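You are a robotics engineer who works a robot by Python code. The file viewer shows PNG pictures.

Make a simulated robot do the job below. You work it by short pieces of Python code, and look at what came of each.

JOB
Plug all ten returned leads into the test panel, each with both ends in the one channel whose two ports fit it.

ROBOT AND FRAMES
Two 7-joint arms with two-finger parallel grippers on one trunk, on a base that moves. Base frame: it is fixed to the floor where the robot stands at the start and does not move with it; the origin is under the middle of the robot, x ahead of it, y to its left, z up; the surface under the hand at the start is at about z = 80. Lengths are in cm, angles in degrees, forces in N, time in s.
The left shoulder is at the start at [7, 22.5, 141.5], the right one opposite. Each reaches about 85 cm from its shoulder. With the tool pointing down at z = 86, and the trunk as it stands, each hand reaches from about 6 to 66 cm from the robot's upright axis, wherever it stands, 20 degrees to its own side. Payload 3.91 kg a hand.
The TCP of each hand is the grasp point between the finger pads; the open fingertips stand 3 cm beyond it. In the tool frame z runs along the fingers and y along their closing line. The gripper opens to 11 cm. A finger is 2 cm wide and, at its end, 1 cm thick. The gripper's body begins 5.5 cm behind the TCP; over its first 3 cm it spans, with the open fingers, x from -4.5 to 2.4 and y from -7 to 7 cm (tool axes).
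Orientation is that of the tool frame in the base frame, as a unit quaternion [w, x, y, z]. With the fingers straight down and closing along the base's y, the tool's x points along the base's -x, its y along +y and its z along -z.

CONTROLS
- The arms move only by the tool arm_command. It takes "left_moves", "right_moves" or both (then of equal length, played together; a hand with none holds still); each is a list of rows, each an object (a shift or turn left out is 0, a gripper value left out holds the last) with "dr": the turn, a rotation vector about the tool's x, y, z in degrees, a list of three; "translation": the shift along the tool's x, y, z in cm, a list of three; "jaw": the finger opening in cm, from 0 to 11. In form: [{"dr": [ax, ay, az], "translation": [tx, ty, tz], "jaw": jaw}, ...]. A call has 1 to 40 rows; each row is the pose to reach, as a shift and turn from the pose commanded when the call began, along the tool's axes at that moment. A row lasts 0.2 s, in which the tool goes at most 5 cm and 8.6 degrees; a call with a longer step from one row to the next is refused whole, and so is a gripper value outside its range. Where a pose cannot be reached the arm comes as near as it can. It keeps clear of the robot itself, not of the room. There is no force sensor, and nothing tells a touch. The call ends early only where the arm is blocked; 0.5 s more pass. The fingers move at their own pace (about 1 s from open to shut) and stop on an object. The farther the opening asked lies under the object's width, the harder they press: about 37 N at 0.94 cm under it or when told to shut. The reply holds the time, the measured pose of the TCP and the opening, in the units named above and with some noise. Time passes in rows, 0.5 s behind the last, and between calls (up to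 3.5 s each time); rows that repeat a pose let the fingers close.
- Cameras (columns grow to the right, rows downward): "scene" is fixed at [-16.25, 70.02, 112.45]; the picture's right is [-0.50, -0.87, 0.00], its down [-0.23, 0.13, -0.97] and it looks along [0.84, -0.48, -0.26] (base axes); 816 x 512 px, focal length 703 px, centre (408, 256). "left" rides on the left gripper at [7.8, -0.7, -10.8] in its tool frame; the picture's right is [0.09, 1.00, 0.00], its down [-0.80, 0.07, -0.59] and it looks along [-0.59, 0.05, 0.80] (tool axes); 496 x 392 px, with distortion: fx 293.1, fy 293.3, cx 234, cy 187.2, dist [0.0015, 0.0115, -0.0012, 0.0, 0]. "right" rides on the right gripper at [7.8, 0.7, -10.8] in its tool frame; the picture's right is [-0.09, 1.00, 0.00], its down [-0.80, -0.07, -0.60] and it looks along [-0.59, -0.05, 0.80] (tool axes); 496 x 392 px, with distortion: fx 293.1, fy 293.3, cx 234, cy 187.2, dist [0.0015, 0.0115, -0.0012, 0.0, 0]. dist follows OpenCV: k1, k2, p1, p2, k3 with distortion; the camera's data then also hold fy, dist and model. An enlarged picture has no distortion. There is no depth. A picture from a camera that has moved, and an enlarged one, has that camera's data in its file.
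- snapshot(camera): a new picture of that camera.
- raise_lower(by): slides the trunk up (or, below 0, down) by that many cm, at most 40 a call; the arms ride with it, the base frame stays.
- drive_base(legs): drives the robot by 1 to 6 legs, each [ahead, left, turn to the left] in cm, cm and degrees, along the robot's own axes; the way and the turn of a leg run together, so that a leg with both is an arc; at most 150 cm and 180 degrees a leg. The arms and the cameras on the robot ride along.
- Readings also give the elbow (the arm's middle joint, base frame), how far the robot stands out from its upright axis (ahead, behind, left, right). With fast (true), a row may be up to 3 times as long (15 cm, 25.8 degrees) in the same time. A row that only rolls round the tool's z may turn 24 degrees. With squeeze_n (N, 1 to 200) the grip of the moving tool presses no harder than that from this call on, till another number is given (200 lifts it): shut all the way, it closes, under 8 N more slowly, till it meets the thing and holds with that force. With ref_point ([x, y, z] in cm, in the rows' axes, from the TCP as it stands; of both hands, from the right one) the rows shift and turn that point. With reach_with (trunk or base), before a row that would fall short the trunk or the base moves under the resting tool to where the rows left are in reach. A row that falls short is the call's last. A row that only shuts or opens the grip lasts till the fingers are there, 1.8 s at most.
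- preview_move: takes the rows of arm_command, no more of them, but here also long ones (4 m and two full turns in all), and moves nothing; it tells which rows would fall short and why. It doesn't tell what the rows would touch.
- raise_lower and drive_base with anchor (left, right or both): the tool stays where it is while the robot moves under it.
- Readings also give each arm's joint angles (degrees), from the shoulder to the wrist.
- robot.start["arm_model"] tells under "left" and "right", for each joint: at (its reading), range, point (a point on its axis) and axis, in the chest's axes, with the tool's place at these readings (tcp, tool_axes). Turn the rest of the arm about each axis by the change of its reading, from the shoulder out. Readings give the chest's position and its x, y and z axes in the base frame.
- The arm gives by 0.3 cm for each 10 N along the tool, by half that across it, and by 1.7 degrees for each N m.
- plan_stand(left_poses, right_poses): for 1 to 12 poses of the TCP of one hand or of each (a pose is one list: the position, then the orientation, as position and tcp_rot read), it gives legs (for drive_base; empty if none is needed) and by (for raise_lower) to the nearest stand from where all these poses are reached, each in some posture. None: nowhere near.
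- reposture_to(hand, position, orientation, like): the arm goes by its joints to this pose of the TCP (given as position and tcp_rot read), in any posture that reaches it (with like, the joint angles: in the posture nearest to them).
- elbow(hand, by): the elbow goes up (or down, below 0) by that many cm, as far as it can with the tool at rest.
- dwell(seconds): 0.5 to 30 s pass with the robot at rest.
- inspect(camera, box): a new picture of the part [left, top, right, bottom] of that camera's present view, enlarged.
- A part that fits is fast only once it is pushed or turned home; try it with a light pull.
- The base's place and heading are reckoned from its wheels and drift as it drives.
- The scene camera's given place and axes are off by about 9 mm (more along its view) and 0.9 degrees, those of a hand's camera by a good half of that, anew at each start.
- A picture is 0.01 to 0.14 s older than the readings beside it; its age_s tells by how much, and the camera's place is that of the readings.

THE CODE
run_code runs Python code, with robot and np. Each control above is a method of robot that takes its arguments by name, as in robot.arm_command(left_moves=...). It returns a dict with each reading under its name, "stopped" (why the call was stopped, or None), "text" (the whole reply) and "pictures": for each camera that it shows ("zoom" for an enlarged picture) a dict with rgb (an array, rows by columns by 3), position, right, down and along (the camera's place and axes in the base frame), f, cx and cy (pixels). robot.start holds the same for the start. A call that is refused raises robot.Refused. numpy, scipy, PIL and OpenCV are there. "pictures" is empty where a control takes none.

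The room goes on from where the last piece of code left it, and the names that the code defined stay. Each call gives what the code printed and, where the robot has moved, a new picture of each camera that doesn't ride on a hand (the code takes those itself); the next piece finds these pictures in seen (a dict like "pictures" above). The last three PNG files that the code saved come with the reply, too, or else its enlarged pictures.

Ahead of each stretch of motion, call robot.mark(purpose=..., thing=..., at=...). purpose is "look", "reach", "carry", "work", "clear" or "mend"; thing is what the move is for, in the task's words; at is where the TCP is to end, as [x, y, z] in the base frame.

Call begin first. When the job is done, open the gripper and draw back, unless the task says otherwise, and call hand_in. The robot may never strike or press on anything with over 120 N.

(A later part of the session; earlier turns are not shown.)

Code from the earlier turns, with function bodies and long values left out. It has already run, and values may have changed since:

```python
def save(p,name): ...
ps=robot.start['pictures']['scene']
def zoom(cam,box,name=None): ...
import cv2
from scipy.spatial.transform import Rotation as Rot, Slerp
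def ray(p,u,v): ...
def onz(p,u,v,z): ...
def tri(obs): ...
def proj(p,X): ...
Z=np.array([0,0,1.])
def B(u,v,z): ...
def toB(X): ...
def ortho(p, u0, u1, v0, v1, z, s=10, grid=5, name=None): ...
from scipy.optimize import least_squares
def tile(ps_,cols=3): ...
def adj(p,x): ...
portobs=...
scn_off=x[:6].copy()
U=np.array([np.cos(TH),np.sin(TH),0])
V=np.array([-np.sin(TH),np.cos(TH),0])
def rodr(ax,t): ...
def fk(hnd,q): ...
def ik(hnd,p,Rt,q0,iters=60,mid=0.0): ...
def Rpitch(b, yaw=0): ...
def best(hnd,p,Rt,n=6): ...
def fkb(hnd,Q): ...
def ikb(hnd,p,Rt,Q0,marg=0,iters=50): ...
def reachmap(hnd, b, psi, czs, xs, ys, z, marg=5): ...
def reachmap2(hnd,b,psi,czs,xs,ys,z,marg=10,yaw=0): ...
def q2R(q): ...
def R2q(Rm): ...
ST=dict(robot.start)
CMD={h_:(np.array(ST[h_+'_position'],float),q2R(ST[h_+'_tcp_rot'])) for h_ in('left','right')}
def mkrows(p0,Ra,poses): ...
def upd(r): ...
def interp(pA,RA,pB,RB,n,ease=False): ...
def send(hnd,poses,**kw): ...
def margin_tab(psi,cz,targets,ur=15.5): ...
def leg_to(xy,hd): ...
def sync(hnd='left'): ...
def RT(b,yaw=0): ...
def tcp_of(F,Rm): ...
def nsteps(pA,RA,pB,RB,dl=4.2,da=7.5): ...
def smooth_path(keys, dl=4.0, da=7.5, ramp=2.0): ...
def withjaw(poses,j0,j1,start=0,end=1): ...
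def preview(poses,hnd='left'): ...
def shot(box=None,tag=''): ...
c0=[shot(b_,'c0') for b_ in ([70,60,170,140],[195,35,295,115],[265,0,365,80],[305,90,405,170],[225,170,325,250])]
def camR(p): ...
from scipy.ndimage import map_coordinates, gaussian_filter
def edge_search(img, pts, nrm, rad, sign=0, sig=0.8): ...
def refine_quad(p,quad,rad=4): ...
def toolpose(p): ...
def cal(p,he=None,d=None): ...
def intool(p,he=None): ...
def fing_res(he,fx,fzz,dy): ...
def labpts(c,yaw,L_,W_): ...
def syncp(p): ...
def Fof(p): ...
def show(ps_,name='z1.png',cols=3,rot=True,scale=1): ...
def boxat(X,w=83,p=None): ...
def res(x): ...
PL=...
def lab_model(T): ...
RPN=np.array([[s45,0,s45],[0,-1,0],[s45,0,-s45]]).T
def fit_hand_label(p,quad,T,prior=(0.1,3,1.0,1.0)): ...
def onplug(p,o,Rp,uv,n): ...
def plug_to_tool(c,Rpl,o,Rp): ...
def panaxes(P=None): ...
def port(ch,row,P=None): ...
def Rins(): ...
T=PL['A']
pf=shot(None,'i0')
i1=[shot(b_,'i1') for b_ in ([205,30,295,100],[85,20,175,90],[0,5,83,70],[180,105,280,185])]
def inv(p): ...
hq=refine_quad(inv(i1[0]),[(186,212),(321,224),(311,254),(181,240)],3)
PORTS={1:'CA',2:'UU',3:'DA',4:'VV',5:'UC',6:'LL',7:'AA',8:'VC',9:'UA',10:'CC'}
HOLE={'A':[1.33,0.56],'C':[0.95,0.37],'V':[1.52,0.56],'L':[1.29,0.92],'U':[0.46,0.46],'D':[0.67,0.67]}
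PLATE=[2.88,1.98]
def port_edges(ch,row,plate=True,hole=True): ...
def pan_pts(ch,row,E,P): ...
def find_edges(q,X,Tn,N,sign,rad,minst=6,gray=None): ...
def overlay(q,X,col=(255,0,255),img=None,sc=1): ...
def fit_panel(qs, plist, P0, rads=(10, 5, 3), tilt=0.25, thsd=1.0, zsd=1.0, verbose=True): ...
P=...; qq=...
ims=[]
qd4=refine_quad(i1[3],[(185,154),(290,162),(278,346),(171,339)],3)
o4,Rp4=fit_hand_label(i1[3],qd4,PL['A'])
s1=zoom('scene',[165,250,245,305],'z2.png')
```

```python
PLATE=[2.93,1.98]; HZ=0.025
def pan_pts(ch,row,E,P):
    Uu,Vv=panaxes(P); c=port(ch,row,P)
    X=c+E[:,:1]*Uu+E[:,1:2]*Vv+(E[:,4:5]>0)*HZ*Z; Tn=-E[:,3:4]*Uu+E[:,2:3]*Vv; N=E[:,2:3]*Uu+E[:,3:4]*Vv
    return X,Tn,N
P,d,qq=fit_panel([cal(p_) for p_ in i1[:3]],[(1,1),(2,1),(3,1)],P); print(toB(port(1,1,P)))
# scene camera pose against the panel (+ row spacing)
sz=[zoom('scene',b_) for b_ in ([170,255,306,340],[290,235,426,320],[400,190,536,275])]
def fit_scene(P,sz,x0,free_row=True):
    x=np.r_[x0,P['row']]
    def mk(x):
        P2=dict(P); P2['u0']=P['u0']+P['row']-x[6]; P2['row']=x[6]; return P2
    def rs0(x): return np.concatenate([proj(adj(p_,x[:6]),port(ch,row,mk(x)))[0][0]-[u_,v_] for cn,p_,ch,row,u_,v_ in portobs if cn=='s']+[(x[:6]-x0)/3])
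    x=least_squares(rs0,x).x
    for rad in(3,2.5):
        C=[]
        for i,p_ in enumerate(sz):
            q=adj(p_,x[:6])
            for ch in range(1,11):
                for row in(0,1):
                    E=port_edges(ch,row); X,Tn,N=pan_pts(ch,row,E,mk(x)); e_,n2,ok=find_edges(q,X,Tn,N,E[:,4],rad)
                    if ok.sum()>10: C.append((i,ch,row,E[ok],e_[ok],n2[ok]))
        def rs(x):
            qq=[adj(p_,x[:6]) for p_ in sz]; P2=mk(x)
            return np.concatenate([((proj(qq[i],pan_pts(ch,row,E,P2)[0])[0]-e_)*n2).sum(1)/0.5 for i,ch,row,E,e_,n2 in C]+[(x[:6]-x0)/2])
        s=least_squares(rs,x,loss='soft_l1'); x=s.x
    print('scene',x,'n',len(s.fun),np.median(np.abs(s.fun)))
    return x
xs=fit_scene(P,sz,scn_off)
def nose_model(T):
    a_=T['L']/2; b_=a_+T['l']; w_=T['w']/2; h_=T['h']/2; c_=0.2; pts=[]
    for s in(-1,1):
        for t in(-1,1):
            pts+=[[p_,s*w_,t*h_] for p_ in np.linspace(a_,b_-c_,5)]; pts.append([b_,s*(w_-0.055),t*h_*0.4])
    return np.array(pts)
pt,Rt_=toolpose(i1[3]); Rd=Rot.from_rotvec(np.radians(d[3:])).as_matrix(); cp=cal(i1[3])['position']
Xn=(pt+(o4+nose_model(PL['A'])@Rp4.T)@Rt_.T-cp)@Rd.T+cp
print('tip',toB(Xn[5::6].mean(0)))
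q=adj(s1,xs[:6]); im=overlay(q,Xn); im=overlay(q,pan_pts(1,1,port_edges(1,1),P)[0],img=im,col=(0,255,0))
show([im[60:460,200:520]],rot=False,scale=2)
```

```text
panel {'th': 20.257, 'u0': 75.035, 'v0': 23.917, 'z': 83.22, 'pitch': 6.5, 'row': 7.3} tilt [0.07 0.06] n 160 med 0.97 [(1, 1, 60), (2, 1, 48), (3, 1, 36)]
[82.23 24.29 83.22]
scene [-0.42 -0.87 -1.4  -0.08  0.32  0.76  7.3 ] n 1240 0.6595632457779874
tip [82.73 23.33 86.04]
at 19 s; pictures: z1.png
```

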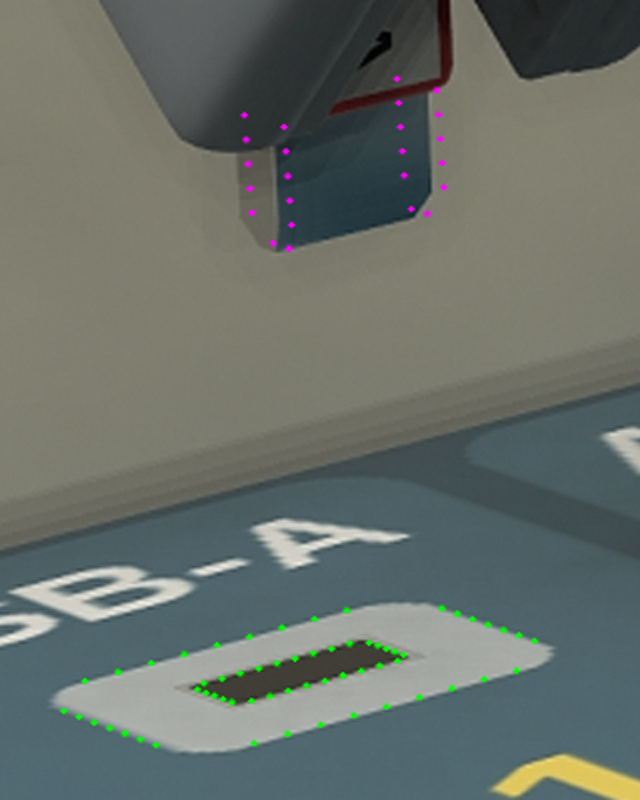

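```python
k_=0.993
PAN=dict(P); PAN['pitch']=6.5*k_; PAN['row']=7.3*k_; PLATE=[2.93*k_,1.98*k_]
PAN,d,qq=fit_panel([cal(p_) for p_ in i1[:3]],[(1,1),(2,1),(3,1)],PAN,rads=(12,6,3)); print(toB(port(1,1)))
def rel_target(pnow,des,d=None):
    # desired tool pose (in the frame of the picture) -> pose in the chain of commands
    pt,Rt_=toolpose(pnow)
    if d is not None:
        Rd=Rot.from_rotvec(np.radians(d[3:])).as_matrix(); cp=cal(pnow)['position']; pt=cp+Rd@(pt-cp); Rt_=Rd@Rt_
    p0,Ra=CMD['left']
    return p0+Ra@Rt_.T@(des[0]-pt),Ra@Rt_.T@des[1]
G=(o4,RPN)
tg=rel_target(i1[3],plug_to_tool(port(1,1)+Z*(T['L']/2+T['l']+0.35),Rins(),*G),d)
print(toB(tg[0]-CMD['left'][0]))
r=send('left',smooth_path([CMD['left'],tg],dl=2))
pf=shot(None,'i2'); PICS_last_full=pf
print('camTCP err',toolpose(pf)[0]-CMD['left'][0],np.degrees(Rot.from_matrix(toolpose(pf)[1]@CMD['left'][1].T).as_rotvec()))
i2=[shot(boxat(port(1,1)+Z*1.35,112),'i2'),shot(boxat(port(2,1),83),'i2'),shot(boxat(port(3,1),83),'i2')]
P,d,qq=fit_panel([cal(p_) for p_ in i2],[(1,1),(2,1),(3,1)],PAN,rads=(14,6,3)); print(toB(port(1,1,P)))
s1=zoom('scene',[165,262,245,312],'z2.png')
show([overlay(q,np.concatenate([pan_pts(ch,1,port_edges(ch,1),P)[0] for ch in(1,2,3)])) for q in qq])
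```

```text
panel {'th': 20.225, 'u0': 74.97, 'v0': 23.958, 'z': 83.285, 'pitch': 6.455, 'row': 7.249} tilt [0.09 0.05] n 160 med 1.01 [(1, 1, 60), (2, 1, 48), (3, 1, 36)]
[82.12 24.28 83.28]
[-0.61  0.97 -2.42]
t 20.4 stopped None | err [ 0.02 -0.36  0.04] [0.05 0.31 0.2 ] gap 1.45 q [-13.3, 83.6, -84.9, 85.0, 30.7, -41.4, 147.2]
camTCP err [-0.05 -0.36  0.01] [0.06 0.38 0.14]
  panel {'th': 20.048, 'u0': 74.845, 'v0': 24.201, 'z': 83.229, 'pitch': 6.455, 'row': 7.249} tilt [0.2  0.04] n 137 med 0.7 [(1, 1, 55), (2, 1, 48), (3, 1, 18)]
[82.07 24.27 83.23]
at 20 s; pictures: scene, z2.png, z1.png
```

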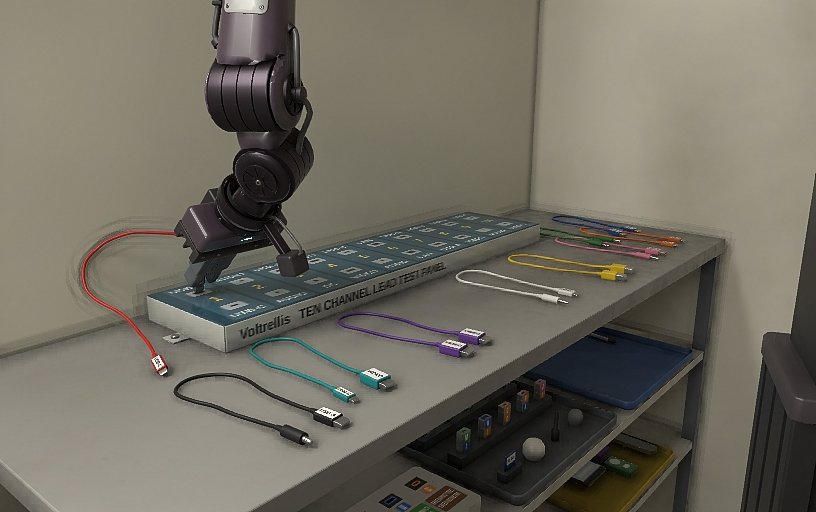

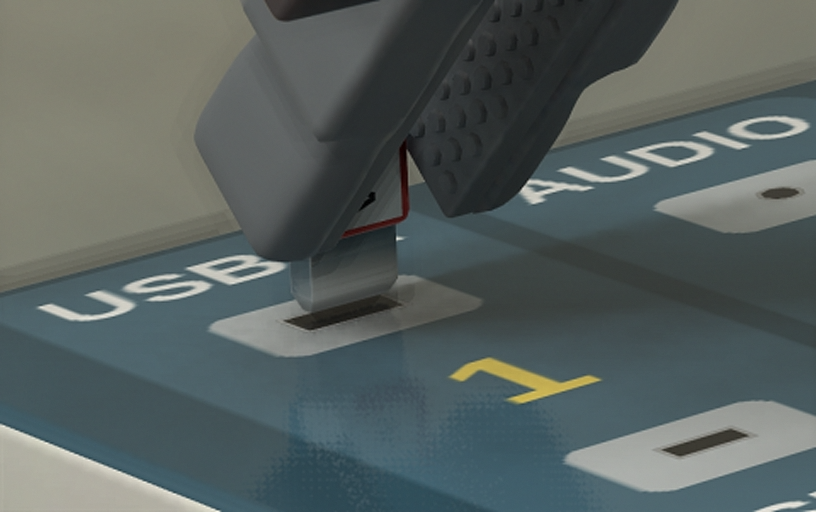

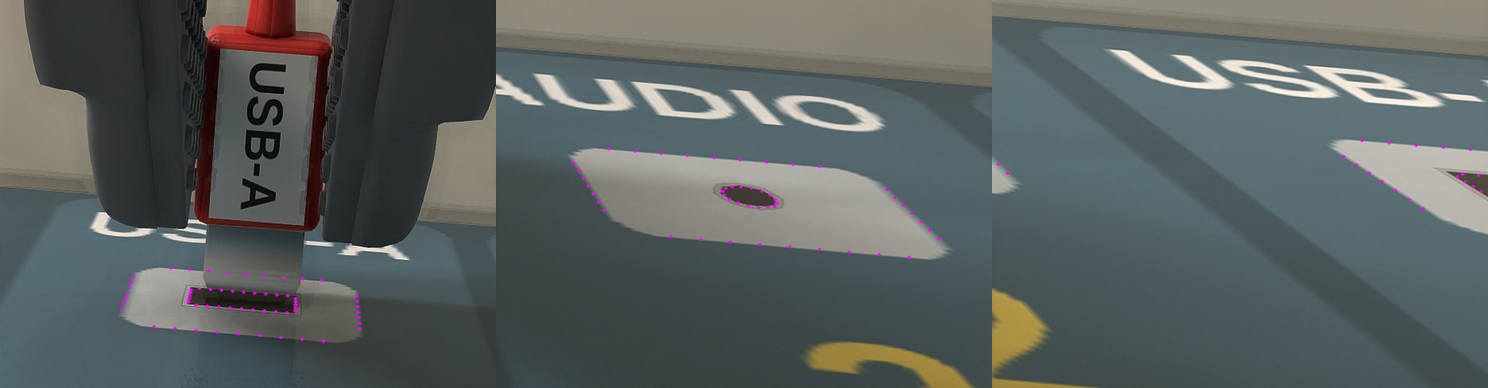

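```python
def plug_world(p,o,Rp,d=None):
    pt,Rt_=toolpose(p)
    if d is not None:
        Rd=Rot.from_rotvec(np.radians(d[3:])).as_matrix(); cp=cal(p)['position']; pt=cp+Rd@(pt-cp); Rt_=Rd@Rt_
    return pt+Rt_@o,Rt_@Rp
def report(p,G,T,ch,row,P,d):
    c,Rw=plug_world(p,*G,d); tip=c+Rw[:,0]*(T['L']/2+T['l']); Uu,Vv=panaxes(P); e=tip-port(ch,row,P)
    Ri=np.array([-Z,-Vv,-Uu]).T
    print('  tip - port (u,v,z): %.3f %.3f %.3f'%(e@Uu,e@Vv,e[2]),' turn about u,v,z',np.degrees(Rot.from_matrix(Rw@Ri.T).as_rotvec())@np.array([Uu,Vv,Z]).T)
    return c,Rw
qd5=refine_quad(i2[0],proj(intool(i2[0]),o4+lab_model(T)@Rp4.T)[0],3); o5,Rp5=fit_hand_label(i2[0],qd5,T)
c,Rw=report(i2[0],(o5,Rp5),T,1,1,P,d)
xs2=fit_scene(P,sz,xs[:6])
q=adj(s1,xs2[:6]); im=overlay(q,c+nose_model(T)@Rw.T); im=overlay(q,pan_pts(1,1,port_edges(1,1),P)[0],img=im,col=(0,255,0))
im2=overlay(qq[0],c+nose_model(T)@Rw.T)[::-1,::-1]
show([im[190:380,200:500],im2[190:380,100:400]],rot=False,scale=2.5)
```

```text
plug centre - F (p,w,n): [-0.302, -0.002, -0.387] roll,pitch,yaw [-0.72  0.02 -0.04] res [-0.28 -0.06  0.15  0.1  -0.07  0.04  0.16 -0.08]
  tip - port (u,v,z): 0.048 -0.097 0.147  turn about u,v,z [0.27 0.17 0.55]
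scene [ 0.1  -0.76 -1.59 -0.08  0.32  0.55  7.25] n 1240 0.646513515668577
at 20 s; pictures: z1.png
```

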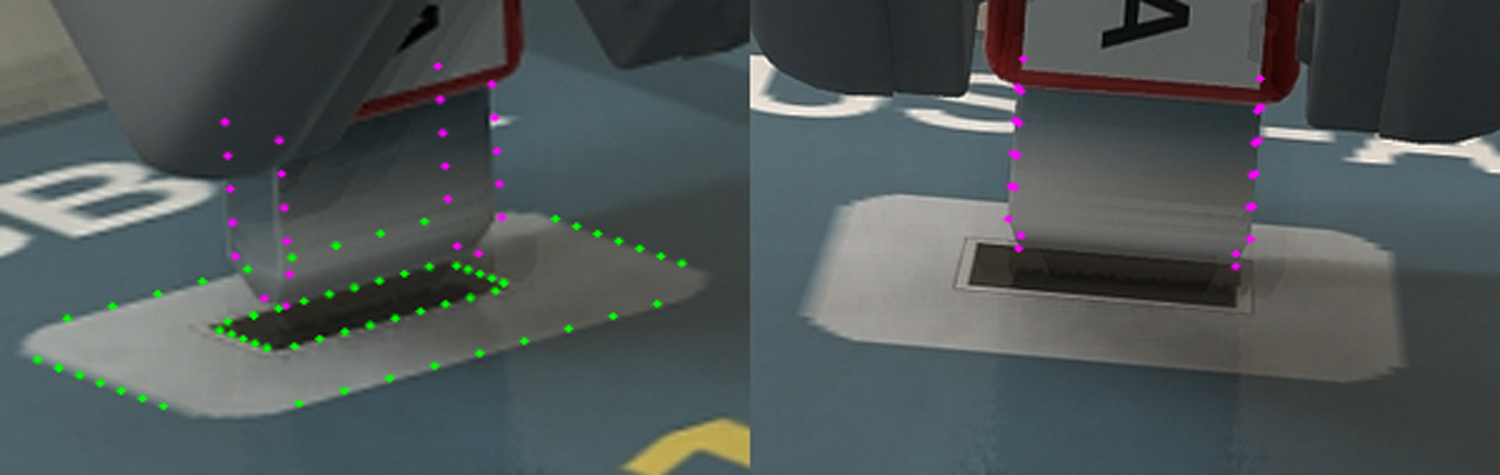

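```python
PAN=dict(P); G=(o5,RPN)
def at_depth(hh,du=0,dv=0): return rel_target(i2[0],plug_to_tool(port(1,1)+du*U+dv*V+Z*(T['L']/2+T['l']+hh),Rins(),*G),d)
tg=[at_depth(h_,-0.03) for h_ in (0.15,-0.1,-0.5,-0.88,-1.1)]
robot.mark(purpose='work',thing='red lead, USB-A plug pressed into channel 1',at=list(tg[-1][0]))
r=send('left',tg)
def check(ch,row,G,T,nb=None,tag='chk',P0=None):
    global PICS_last_full
    pf=shot(None,tag); PICS_last_full=pf
    print('  camTCP err',toB(toolpose(pf)[0]-CMD['left'][0]),np.degrees(Rot.from_matrix(toolpose(pf)[1]@CMD['left'][1].T).as_rotvec()))
    nb=[c_ for c_ in(ch-1,ch+1) if 1<=c_<=10] if nb is None else nb
    ii=[shot(boxat(port(ch,row)+Z*1.1,112),tag)]+[shot(boxat(port(c_,row),90),tag) for c_ in nb]
    P,d,qq=fit_panel([cal(p_) for p_ in ii],[(c_,row) for c_ in [ch]+nb],PAN if P0 is None else P0,rads=(14,6,3))
    qd=refine_quad(ii[0],proj(intool(ii[0]),G[0]+lab_model(T)@G[1].T)[0],6); o,Rp=fit_hand_label(ii[0],qd,T)
    c,Rw=report(ii[0],(o,Rp),T,ch,row,P,d)
    return ii,P,d,qq,(o,Rp)
ii,P,d2,qq,G2=check(1,1,G,T)
s1=zoom('scene',[165,262,245,312])
show([ii[0]['rgb'][::-1,::-1],s1['rgb'][50:438,150:646]],rot=False,scale=1.4)
```

```text
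t 21.8 stopped None | err [ 0.07 -0.24  0.49] [-0.01 -0.35  0.01] gap 1.45 q [-13.6, 81.2, -84.9, 82.2, 32.0, -41.4, 146.9]
  camTCP err [-0.19 -0.15  0.52] [ 0.03 -0.3   0.12]
  panel {'th': 21.347, 'u0': 75.358, 'v0': 22.433, 'z': 83.268, 'pitch': 6.455, 'row': 7.249} tilt [0.07 0.01] n 94 med 0.59 [(1, 1, 30), (2, 1, 48)]
  plug centre - F (p,w,n): [-0.297, -0.002, -0.396] roll,pitch,yaw [-0.83 -0.12 -0.05] res [-0.25 -0.06  0.12  0.1  -0.05  0.05  0.15 -0.09]
  tip - port (u,v,z): 0.033 0.029 -0.602  turn about u,v,z [-0.35 -0.52 -0.49]
at 22 s; pictures: scene, z1.png
```

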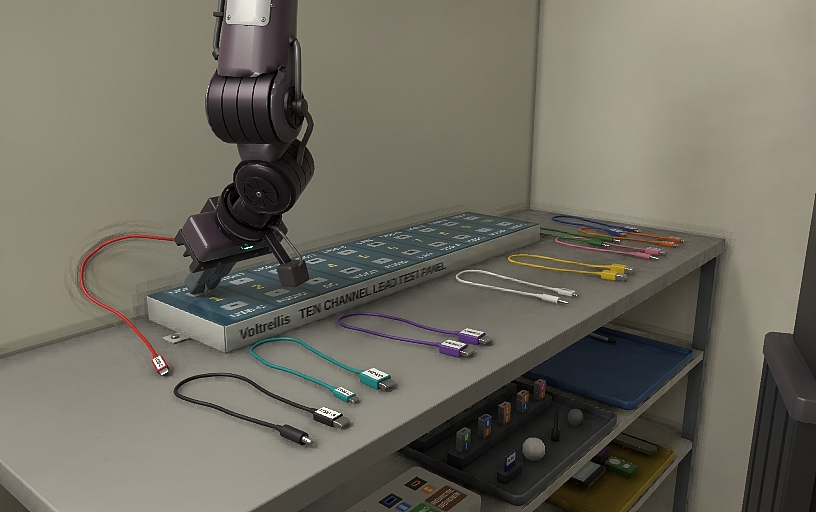

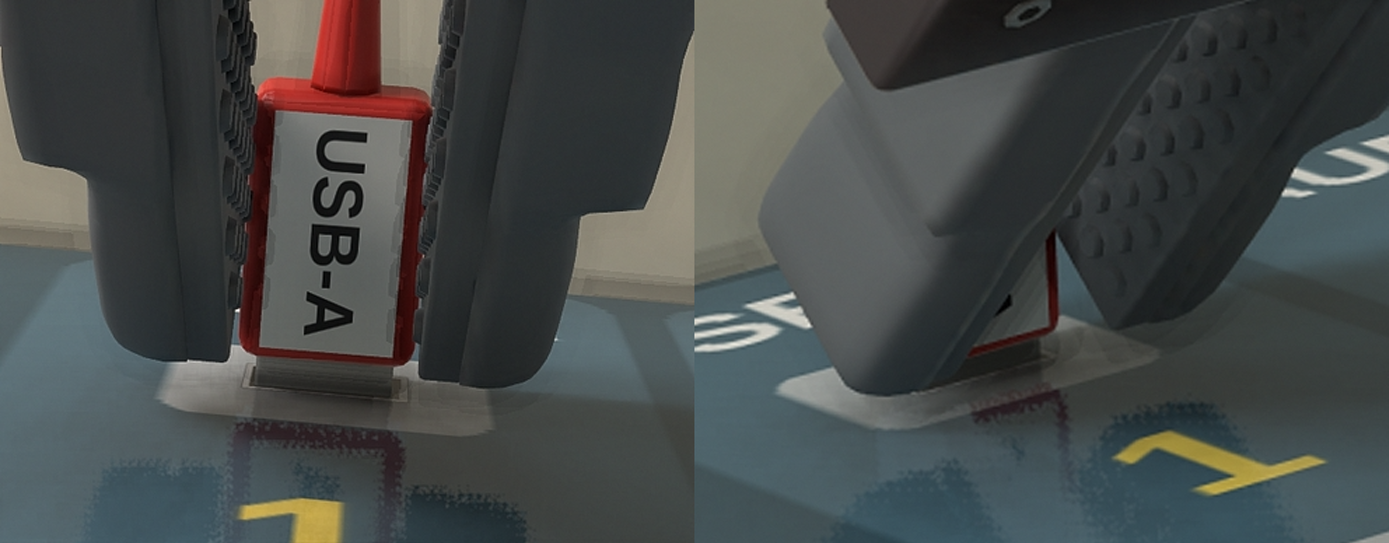

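```python
p0,Ra=CMD['left']
r=send('left',[(p0-0.2*Z,Ra),(p0-0.4*Z,Ra)])
ii,P,d2,qq,G2=check(1,1,G,T,nb=[2,3])
s1=zoom('scene',[165,262,245,312])
show([ii[0]['rgb'][::-1,::-1],s1['rgb'][50:438,150:646]],rot=False,scale=1.4)
```

```text
t 22.5 stopped None | err [-0.08 -0.39  0.74] [-0.01 -0.35  0.01] gap 1.45 q [-13.5, 80.7, -84.8, 81.6, 31.9, -41.3, 146.9]
  camTCP err [-0.2  -0.34  0.65] [ 0.06 -0.36  0.06]
  panel {'th': 20.299, 'u0': 74.962, 'v0': 23.768, 'z': 83.231, 'pitch': 6.455, 'row': 7.249} tilt [0.15 0.01] n 101 med 0.47 [(1, 1, 15), (2, 1, 48), (2, 1, 9), (3, 1, 13)]
  plug centre - F (p,w,n): [-0.295, -0.001, -0.401] roll,pitch,yaw [-0.78 -0.24 -0.05] res [-0.23 -0.08  0.12  0.11 -0.05  0.02  0.13 -0.06]
  tip - port (u,v,z): -0.009 0.017 -0.837  turn about u,v,z [-0.27 -0.47  0.44]
at 23 s; pictures: scene, z1.png
```

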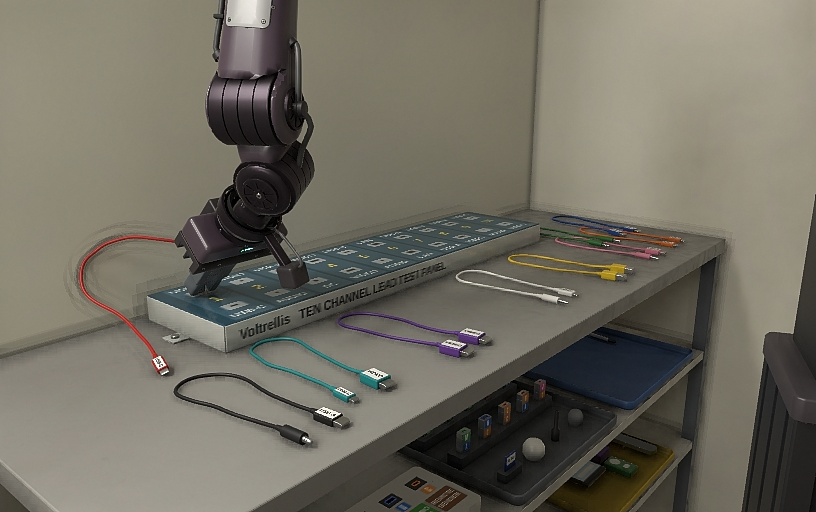

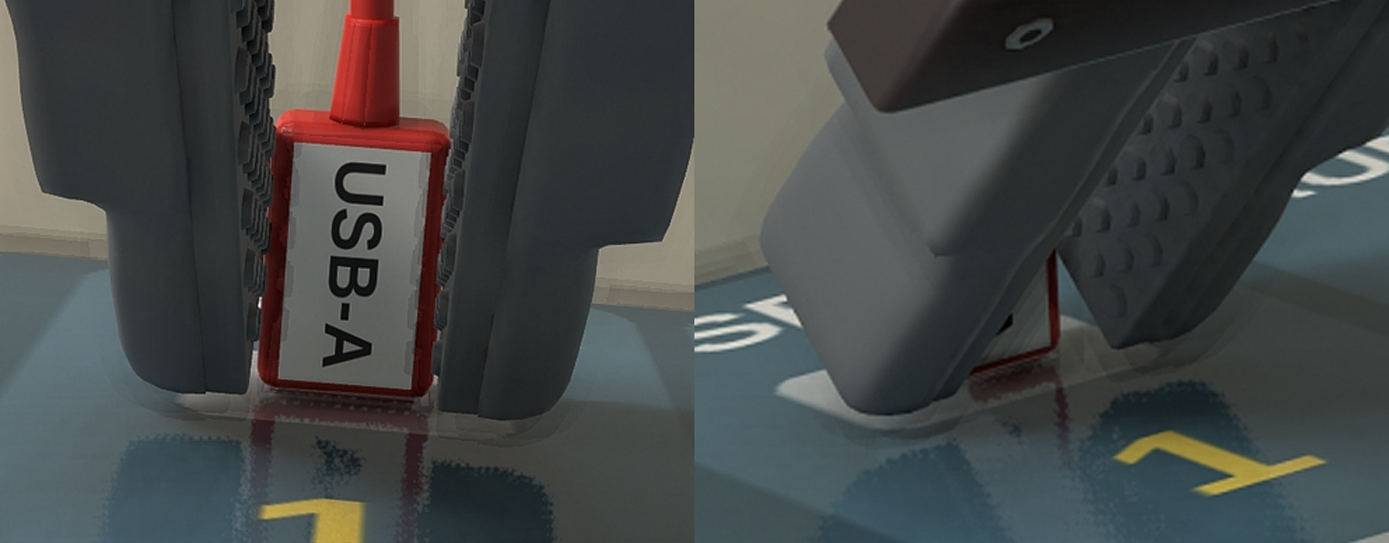

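```python
p0,Ra=CMD['left']
r=send('left',[(p0-0.25*Z,Ra)])
ii,P,d2,qq,G2=check(1,1,G,T,nb=[2,3])
s1=zoom('scene',[165,262,245,312])
show([ii[0]['rgb'][::-1,::-1],s1['rgb'][50:438,150:646]],rot=False,scale=1.4)
```

```text
t 23.0 stopped None | err [-0.1  -0.4   0.96] [ 0.26 -0.67  0.09] gap 1.45 q [-13.5, 80.4, -84.8, 81.2, 32.0, -41.5, 146.8]
  camTCP err [-0.19 -0.37  0.95] [ 0.18 -0.73  0.12]
  panel {'th': 19.978, 'u0': 74.635, 'v0': 24.302, 'z': 83.264, 'pitch': 6.455, 'row': 7.249} tilt [-0.01  0.14] n 41 med 0.66 [(1, 1, 25)]
  plug centre - F (p,w,n): [-0.3, -0.002, -0.395] roll,pitch,yaw [-0.69 -0.07 -0.06] res [-0.27 -0.08  0.16  0.13 -0.08 -0.01  0.15 -0.03]
  tip - port (u,v,z): 0.214 -0.101 -0.835  turn about u,v,z [-0.44 -0.9   0.74]
at 23 s; pictures: scene, z1.png
```

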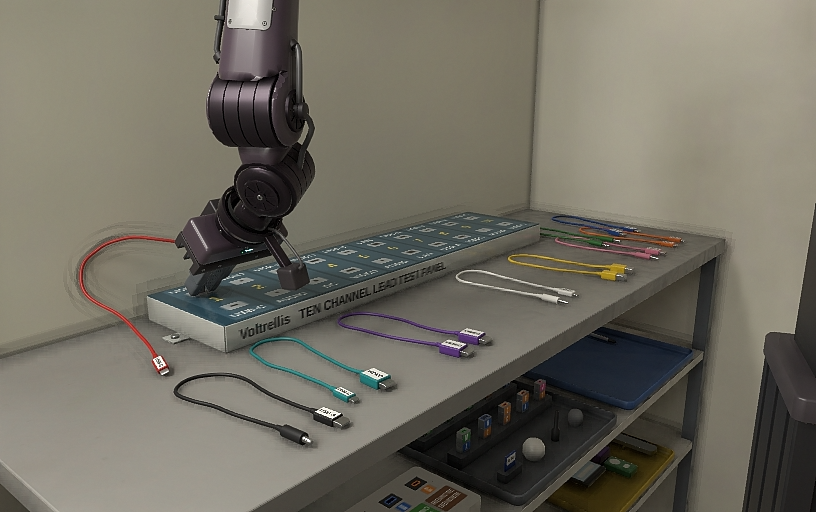

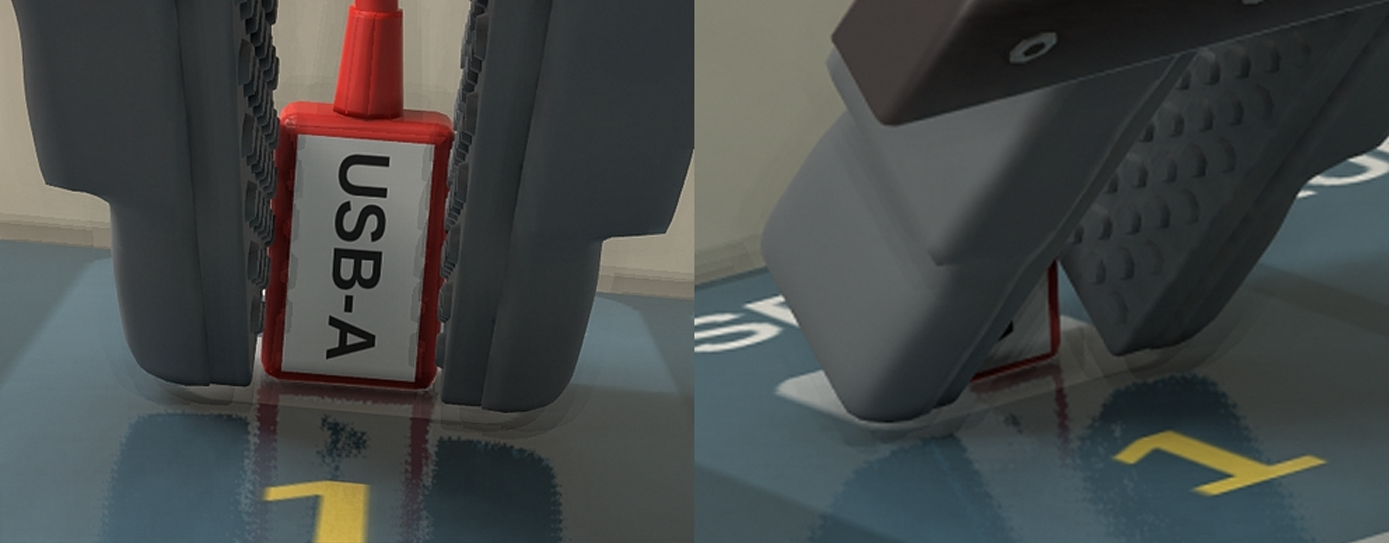

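```python
def coarse_shift(qs,plist,P,span=0.6,step=0.05):
    # search a shift of the panel along v and z that best explains the plate and hole edges
    best=None; Uu,Vv=panaxes(P); data=[]
    for q in qs:
        g_=cv2.GaussianBlur(q['rgb'][...,0].astype(np.float32),(0,0),max(1.0,1.5*q['f']/1600)); gx=cv2.Sobel(g_,-1,1,0)/8; gy=cv2.Sobel(g_,-1,0,1)/8
        E=[port_edges(*k) for k in plist]; XTN=[pan_pts(*k,e_,P) for k,e_ in zip(plist,E)]
        X,Tn,N=[np.concatenate([a_[i] for a_ in XTN]) for i in range(3)]; sg=np.concatenate(E)[:,4]
        uv=proj(q,X)[0]; t2=proj(q,X+0.01*Tn)[0]-uv; t2/=np.linalg.norm(t2,axis=1)[:,None]; n2=np.c_[-t2[:,1],t2[:,0]]
        n2*=(np.sign(((proj(q,X+0.01*N)[0]-uv)*n2).sum(1))*sg)[:,None]; data.append((q,gx,gy,X,n2))
    gs=np.arange(-span,span+1e-6,step); S=np.array([[a_,b_] for a_ in gs for b_ in gs]); sc=np.zeros(len(S))
    al=port(*plist[0],P)-qs[0]['position']; al/=np.linalg.norm(al); up=np.cross(al,Vv); up/=np.linalg.norm(up)
    D=S[:,:1]*Vv+S[:,1:]*up
    for q,gx,gy,X,n2 in data:
        uv=proj(q,(X[None]+D[:,None]).reshape(-1,3))[0].T[::-1]
        v=(map_coordinates(gx,uv,order=1).reshape(len(S),-1)*n2[:,0]+map_coordinates(gy,uv,order=1).reshape(len(S),-1)*n2[:,1])
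        sc+=np.clip(v,-3,6).sum(1)
    dd=D[sc.argmax()]; P=dict(P); P['u0']+=dd@Uu; P['v0']+=dd@Vv; P['z']+=dd[2]
    return P
def check(ch,row,G,T,nb=None,tag='chk',P0=None,span=0.6):
    global PICS_last_full
    pf=shot(None,tag); PICS_last_full=pf
    print('  camTCP err',toB(toolpose(pf)[0]-CMD['left'][0]),np.degrees(Rot.from_matrix(toolpose(pf)[1]@CMD['left'][1].T).as_rotvec()))
    nb=[c_ for c_ in(ch-1,ch+1) if 1<=c_<=10] if nb is None else nb
    ii=[shot(boxat(port(ch,row)+Z*1.1,112),tag)]+[shot(boxat(port(c_,row),90),tag) for c_ in nb]
    pl_=[(c_,row) for c_ in [ch]+nb]; qs=[cal(p_) for p_ in ii]
    P,d,qq=fit_panel(qs,pl_,coarse_shift(qs,pl_,PAN if P0 is None else P0,span),rads=(9,5,3),thsd=0.4)
    qd=refine_quad(ii[0],proj(intool(ii[0]),G[0]+lab_model(T)@G[1].T)[0],6); o,Rp=fit_hand_label(ii[0],qd,T)
    c,Rw=report(ii[0],(o,Rp),T,ch,row,P,d)
    return ii,P,d,qq,(o,Rp)
s0=s1
p0,Ra=CMD['left']
r=send('left',[(p0+0.6*Z,Ra),(p0+0.97*Z,Ra)])
ii,P,d2,qq,G2=check(1,1,G,T,nb=[2,3])
s1=zoom('scene',[165,262,245,312])
show([ii[0]['rgb'][::-1,::-1],s1['rgb'][50:438,150:646]],rot=False,scale=1.4)
```

```text
t 23.7 stopped None | err [-0.03 -0.36  0.06] [-0.5   0.6  -0.14] gap 1.45 q [-13.8, 81.7, -84.7, 82.8, 31.5, -40.6, 147.2]
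  camTCP err [-0.1  -0.24 -0.01] [-0.38  0.54 -0.01]
  panel {'th': 19.986, 'u0': 75.011, 'v0': 24.269, 'z': 83.259, 'pitch': 6.455, 'row': 7.249} tilt [0.23 0.03] n 103 med 0.5 [(1, 1, 18), (2, 1, 48), (2, 1, 9), (3, 1, 12)]
  plug centre - F (p,w,n): [-0.298, -0.003, -0.397] roll,pitch,yaw [-0.74 -0.13 -0.07] res [-0.29 -0.08  0.16  0.12 -0.07  0.01  0.15 -0.05]
  tip - port (u,v,z): -0.156 0.065 -0.852  turn about u,v,z [-0.26  0.43  0.65]
at 24 s; pictures: scene, z1.png
```

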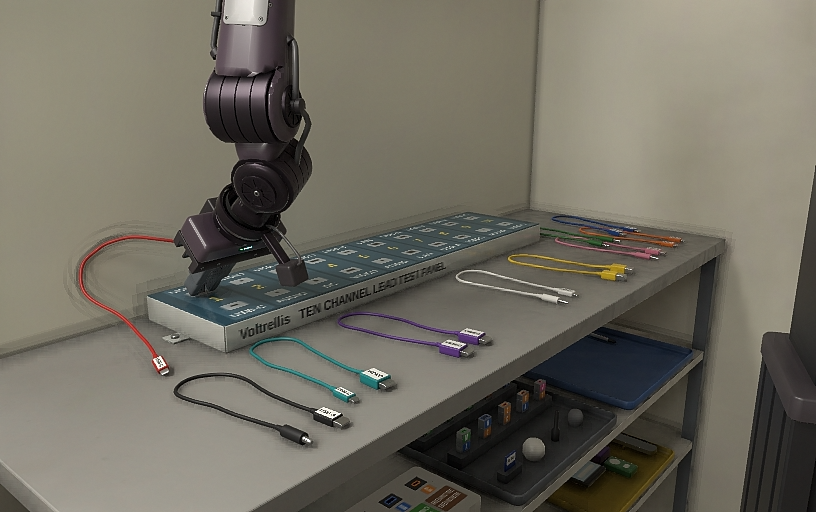

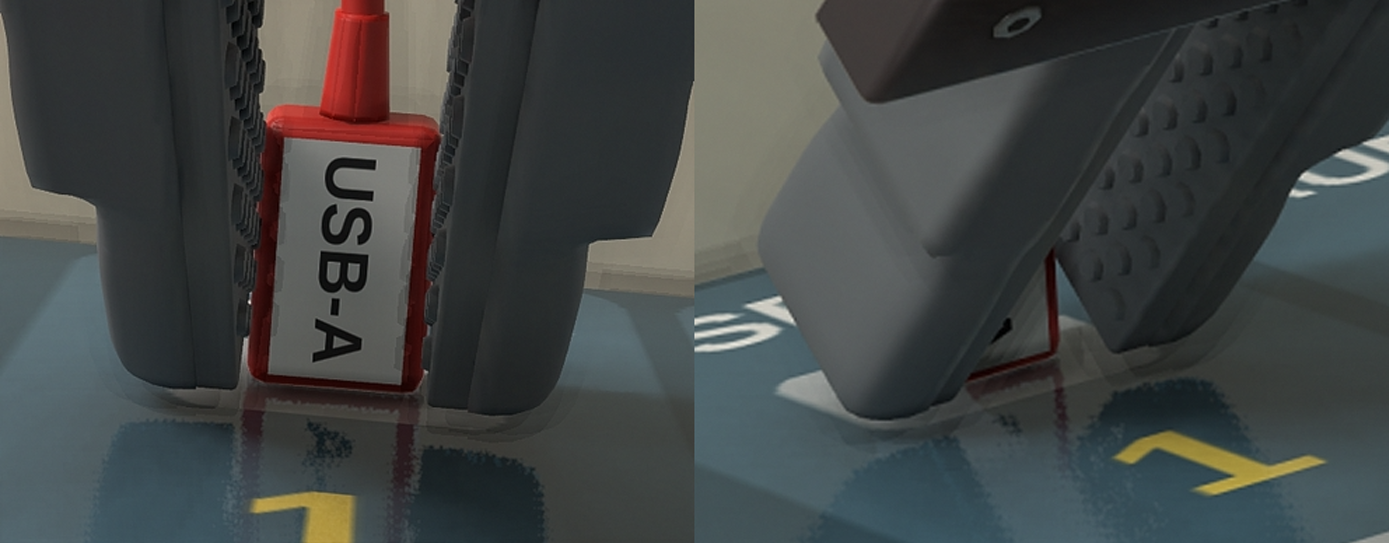

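```python
SC=xs2[:6].copy()
sA=zoom('scene',[120,340,200,390]); sB=zoom('scene',[60,220,300,400])
show([sA,sB],cols=1,rot=False)
print(toB(onz(adj(ps,SC),165,376,79.85)))
```

```text
[70.29 36.35 79.85]
at 24 s; pictures: z1.png
```

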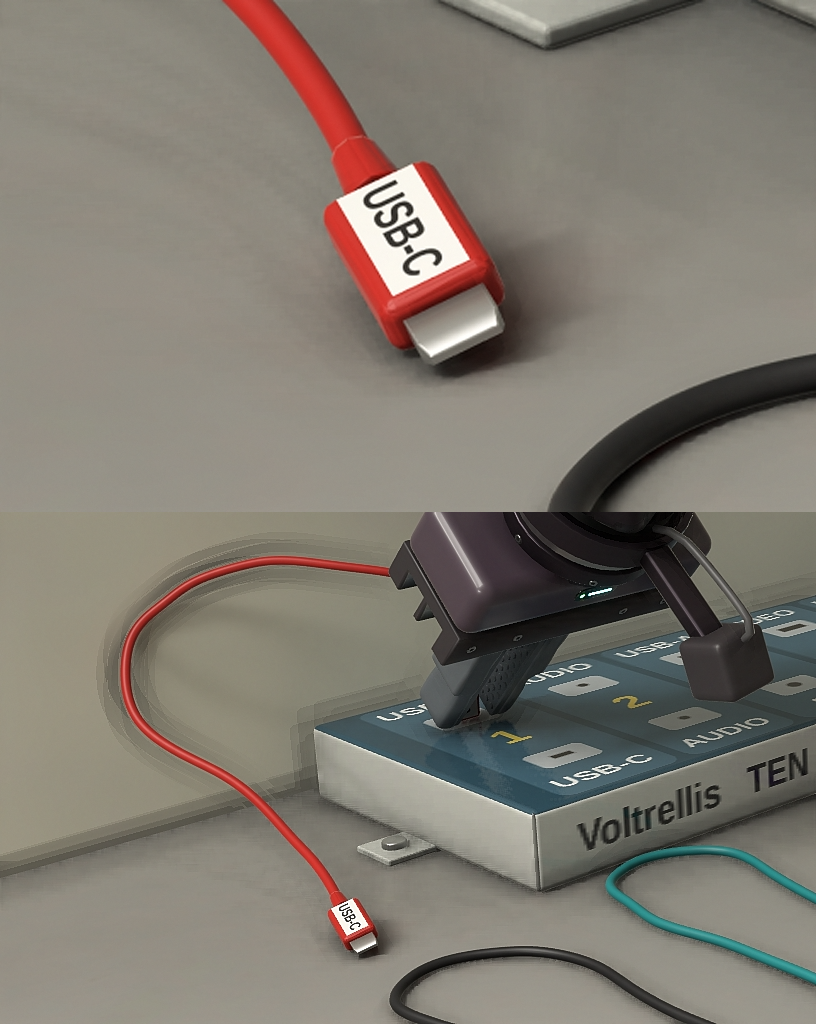

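```python
TZ=79.85
def Rplug(yaw,pitch,roll):
    # yaw 0: tip toward the robot (-u); pitch>0: nose down
    Rb=np.array([-U,-V,Z]).T
    return Rot.from_euler('z',yaw,degrees=True).as_matrix()@Rb@Rot.from_euler('YX',[pitch,roll],degrees=True).as_matrix()
def ypr(Rw): return Rot.from_matrix(np.array([-U,-V,Z])@Rw).as_euler('ZYX',degrees=True)
def body_model(T): return np.array([[a_*(T['L']/2-0.05),b_*(T['W']/2-0.05),c_*T['H']/2] for a_ in(-1,1) for b_ in(-1,1) for c_ in(-1,1)])
def lowest(c,Rw,T): return (c+np.r_[body_model(T),nose_model(T)]@Rw.T)[:,2].min()
def fit_world_label(obs,T,c0,a0=(0,0,0),touch=0.1,ap=(60,30,30),sig=0.4):
    def rs(x):
        Rw=Rplug(*x[3:]); X=x[:3]+lab_model(T)@Rw.T
        r=[((proj(q,X)[0]-qd)/sig).ravel() for q,qd in obs]
        return np.concatenate(r+[[(lowest(x[:3],Rw,T)-TZ)/touch],(x[3:]-a0)/np.array(ap)])
    s=least_squares(rs,np.r_[c0,a0]); x=s.x; sd=np.sqrt(np.diag(np.linalg.inv(s.jac.T@s.jac)))
    print('  plug',toB(x[:3]),'yaw,pitch,roll',x[3:],'sd',sd,'low',round(lowest(x[:3],Rplug(*x[3:]),T)-TZ,2),'res',np.abs(s.fun[:-4]).max().round(1))
    return x[:3],Rplug(*x[3:])
T=PL['C']
qd=refine_quad(sA,[(470,259),(392,297),(337,201),(413,165)],4); print(qd)
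cw,Rw=fit_world_label([(adj(sA,SC),qd)],T,B(72,37,80.8),(0,20,0),touch=0.03)
Rt=Rw@RPN.T; print(toB(Rt[:,2]),toB(cw-22*Rt[:,2]))
```

```text
[[469.8  258.79]
 [392.32 295.85]
 [335.65 199.24]
 [411.86 163.25]]
  plug [71.8 35.9 80.5] yaw,pitch,roll [-14.68  10.93  16.28] sd [0.07 0.01 0.03 0.12 0.15 0.36] low -0.01 res 0.8
[-0.6  -0.05 -0.8 ] [84.94 36.97 98.11]
at 24 s; pictures: none, as the robot has not moved
```

```python
print('wall',toB(onz(adj(ps,SC),0,357,TZ)),toB(onz(adj(ps,SC),100,330,TZ)),toB(onz(adj(ps,SC),530,209,TZ)),toB(onz(adj(ps,SC),725,240,TZ)))
def RPNf(phi):
    s_,c_=np.sin(np.radians(phi)),np.cos(np.radians(phi)); return np.array([[s_,0,c_],[0,-1,0],[c_,0,-s_]]).T
def grasp_pose(cw,Rw,T,phi=45,back=0.22,gapz=0.06,keep_roll=0.0,depth=0.25):
    y_,p_,r_=ypr(Rw); Rg=Rplug(y_,p_,r_*keep_roll); Rt=Rg@RPNf(phi).T
    s_,c_=np.sin(np.radians(phi)),np.cos(np.radians(phi))
    F=cw+Rg[:,0]*(T['L']/2-back-s_)+Rg[:,2]*(-T['H']/2-depth+c_)
    low=min((F+a_*Rt[:,0]+b_*Rt[:,1])[2] for a_ in(-1,1) for b_ in(-2,2))
    if low<TZ+gapz: F=F+Rg[:,2]*(TZ+gapz-low)/Rg[2,2]
    return F,Rt
Fg,Rg=grasp_pose(cw,Rw,T,53); print(toB(Fg),toB(Fg-22*Rg[:,2]))
p0,Ra=CMD['left']
Fh=Fg-2*Rg[:,2]+3*Z
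robot.mark(purpose='clear',thing='red lead, USB-A plug',at=list(p0+B(-3,0,4)))
r=send('left',[(p0-0.05*Z,Ra,3.0)])
keys=[CMD['left'],(p0+B(-3,0,4),Ra),(tcp_of(Fh+7*Z,Rg),Rg)]
path=withjaw(smooth_path(keys),3.0,2.8); print(len(path),preview(path))
robot.mark(purpose='reach',thing='red lead, USB-C plug',at=list(tcp_of(Fg,Rg)))
r=send('left',path)
zb=ST['chest position'][2]
r=robot.raise_lower(by=-7); upd(r); print(r['text'])
CMD['left']=(CMD['left'][0]-7*Z,CMD['left'][1])
pf=shot(None,'h2'); PICS_last_full=pf
print('  camTCP err',toB(toolpose(pf)[0]-CMD['left'][0]))
hz=shot(boxat(cw,90),'h2'); sA=zoom('scene',[120,340,200,390])
show([pf,hz],rot=True,scale=1.4)
```

```text
wall [88.11 45.46 79.85] [87.69 34.48 79.85] [ 86.9  -62.86  79.85] [ 45.35 -61.98  79.85]
[71.72 35.92 80.51] [ 81.07  33.47 100.27]
t 24.8 stopped None | err [ 0.15 -0.12  0.26] [-0.19 -0.01  0.58] gap 3.02 q [-13.8, 81.7, -84.6, 82.6, 31.4, -41.1, 147.6]
13 every row is in reach
t 27.9 stopped None | err [ 0.06 -0.36  0.36] [-0.19  0.08  0.48] gap 2.79 q [-25.1, 97.4, -74.5, 69.3, -8.6, 48.3, 137.3]
t: 29.3
left_position: [57.24, 58.19, 88.33]
left_tcp_rot: [-0.226, -0.047, 0.973, -0.011]
left_finger_gap: 2.79
left_joint angles: [-27.2, 97.3, -72.8, 69.2, -7.9, 48.3, 137.8]
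left_elbow: [55.96, 41.96, 135.71]
right_position: [15.2, -9.05, 90.86]
right_tcp_rot: [-0.001, 0.397, 0.918, 0.0]
right_finger_gap: 11.01
right_joint angles: [-37.9, 32.6, -35.1, 136.5, 6.9, -88.3, 39.6]
right_elbow: [-20.79, -8.13, 112.74]
trunk travel left (down, up): [-84.0, 10.0]
robot x, y, heading: [12.23, 12.37, -46.7]
stands out: [26.5, 26.5, 76.1, 45.2]
chest position: [12.09, 12.23, 134.48]
chest axes: [[0.685, -0.7285, -0.0006], [0.7285, 0.685, -0.0018], [0.0018, 0.0008, 1.0]]
  camTCP err [-0.11 -0.3   0.34]
at 29 s; pictures: scene, z1.png
```

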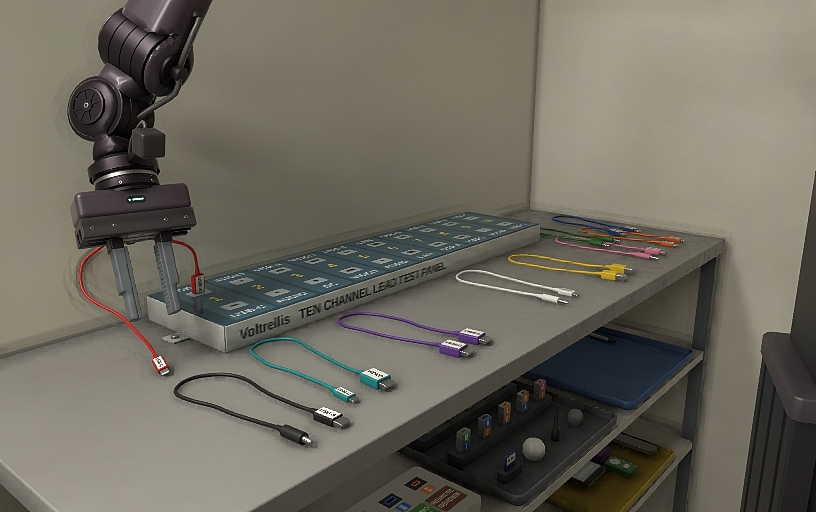

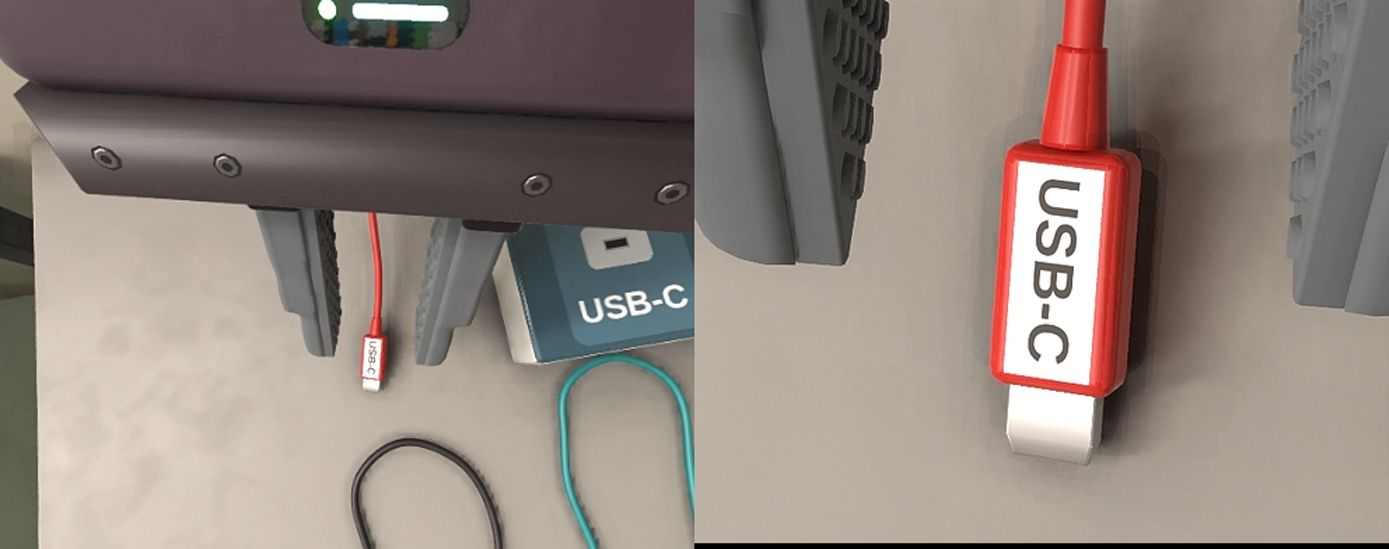

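```python
def unrot(pts,sc=1.0,off=(0,0),shape=(388,496)):
    a_=(np.array(pts,float)-off)/sc; return np.c_[shape[1]-1-a_[:,0],shape[0]-1-a_[:,1]]
qh=refine_quad(hz,unrot([(1089,386),(1005,377),(1019,160),(1101,167)],1.4,(694.4,0)),4)
qs_=refine_quad(sA,qd,4); print(qh,qs_-qd)
def rs(x):
    T2=dict(T,lL=x[6],lW=x[7]); Rw=Rplug(*x[3:6]); X=x[:3]+lab_model(T2)@Rw.T
    return np.r_[((proj(cal(hz),X)[0]-qh)/0.3).ravel(),((proj(adj(sA,SC),X+x[8:11])[0]-qs_)/0.4).ravel(),x[8:11]/0.1,(lowest(x[:3],Rw,T)-TZ)/0.08]
s=least_squares(rs,np.r_[cw,ypr(Rw),1.92,0.815,0,0,0]); print(toB(s.x[:3]),s.x[3:6],np.round(s.x[6:],3).tolist(),s.fun)
cw,Rw=s.x[:3],Rplug(*s.x[3:6])
def onplugw(q,c,Rw,uv,n):
    d=Rw.T@ray(q,*uv); c=Rw.T@(q['position']-c); return c+d*(n-c[2])/d[2]
for uv,n in (((1013,455),0.05),((1088,463),0.05),((1007,430),0.13),((1099,440),0.0),((1050,392),0.2),((1065,145),0.2),((997,270),0.0),((1133,270),-0.2)):
    print(uv,onplugw(cal(hz),cw,Rw,unrot([uv],1.4,(694.4,0))[0],n))
```

```text
[[213.71 112.13]
 [274.82 121.39]
 [263.64 272.74]
 [202.42 265.23]] [[ 0.75  0.27]
 [ 0.65 -0.13]
 [ 0.6  -0.21]
 [ 0.77  0.27]]
[71.81 35.68 80.53] [-14.34  11.11  15.75] [1.917, 0.809, 0.028, 0.187, -0.073] [ 0.99 -0.15  0.99  0.87 -0.73 -0.13 -1.18 -0.56  1.04 -0.04  1.35 -0.25 -1.07  0.05 -1.3   0.21  0.28  1.87 -0.73  0.21]
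(1013, 455) [ 1.77 -0.33  0.05]
(1088, 463) [1.73 0.38 0.05]
(1007, 430) [ 1.53 -0.38  0.13]
(1099, 440) [1.52 0.46 0.  ]
(1050, 392) [1.11 0.02 0.2 ]
(1065, 145) [-1.13 -0.02  0.2 ]
(997, 270) [ 0.12 -0.64  0.  ]
(1133, 270) [-0.01  0.6  -0.2 ]
at 29 s; pictures: none, as the robot has not moved
```

```python
PL['C'].update(lL=1.917,lW=0.81,l=0.65); T=PL['C']; PHI=53
Fg,Rg=grasp_pose(cw,Rw,T,PHI,back=0.3,gapz=0.08); print(toB(Fg))
tg=rel_target(hz,(tcp_of(Fg,Rg),Rg))
path=withjaw(smooth_path([CMD['left'],tg],dl=2.5),2.8,2.4)
r=send('left',path+[(tg[0],tg[1],0)])
def fit_hand_label(p,quad,T,phi=None,verbose=True):
    q=intool(p); RN=RPNf(PHI if phi is None else phi)
    def rs(x):
        Rp=RN@Rot.from_rotvec(np.radians(x[3:])).as_matrix()
        X=x[:3]+lab_model(T)@Rp.T
        return np.r_[((proj(q,X)[0]-quad)/0.3).ravel(),x[3]/3,x[4]/10]
    s=least_squares(rs,np.array([0,0,3,0,0,0.]),loss='soft_l1'); x=s.x
    Rp=RN@Rot.from_rotvec(np.radians(x[3:])).as_matrix()
    if verbose: print('  plug centre - F (p,w,n):',np.round(Rp.T@(x[:3]-[0,0,3]),3).tolist(),'roll,pitch,yaw',x[3:],'res',np.abs(s.fun[:8]*0.3).max().round(2))
    return x[:3],Rp
def handbox(w=90,phi=None):
    uv=proj(intool(PICS_last_full),np.array([0,0,3.])+RPNf(PHI if phi is None else phi)@[0.15,0,0])[0][0]; h_=w*388/496
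    return [uv[0]-w/2,uv[1]-h_/2,uv[0]+w/2,uv[1]+h_/2]
gz=shot(handbox(),'g'); sA=zoom('scene',[120,330,200,380])
print('  camTCP err',toB(toolpose(gz)[0]-CMD['left'][0]))
show([gz['rgb'][::-1,::-1],sA['rgb'][100:488,200:696]],rot=False,scale=1.4)
```

```text
[71.8  35.68 80.55]
t 31.4 stopped None | err [-0.04 -0.52  0.22] [-0.29  0.06  0.48] gap 1.07 q [-25.2, 86.8, -67.0, 59.6, -20.0, 46.3, 128.7]
  camTCP err [-0.2  -0.37  0.24]
at 31 s; pictures: scene, z1.png
```

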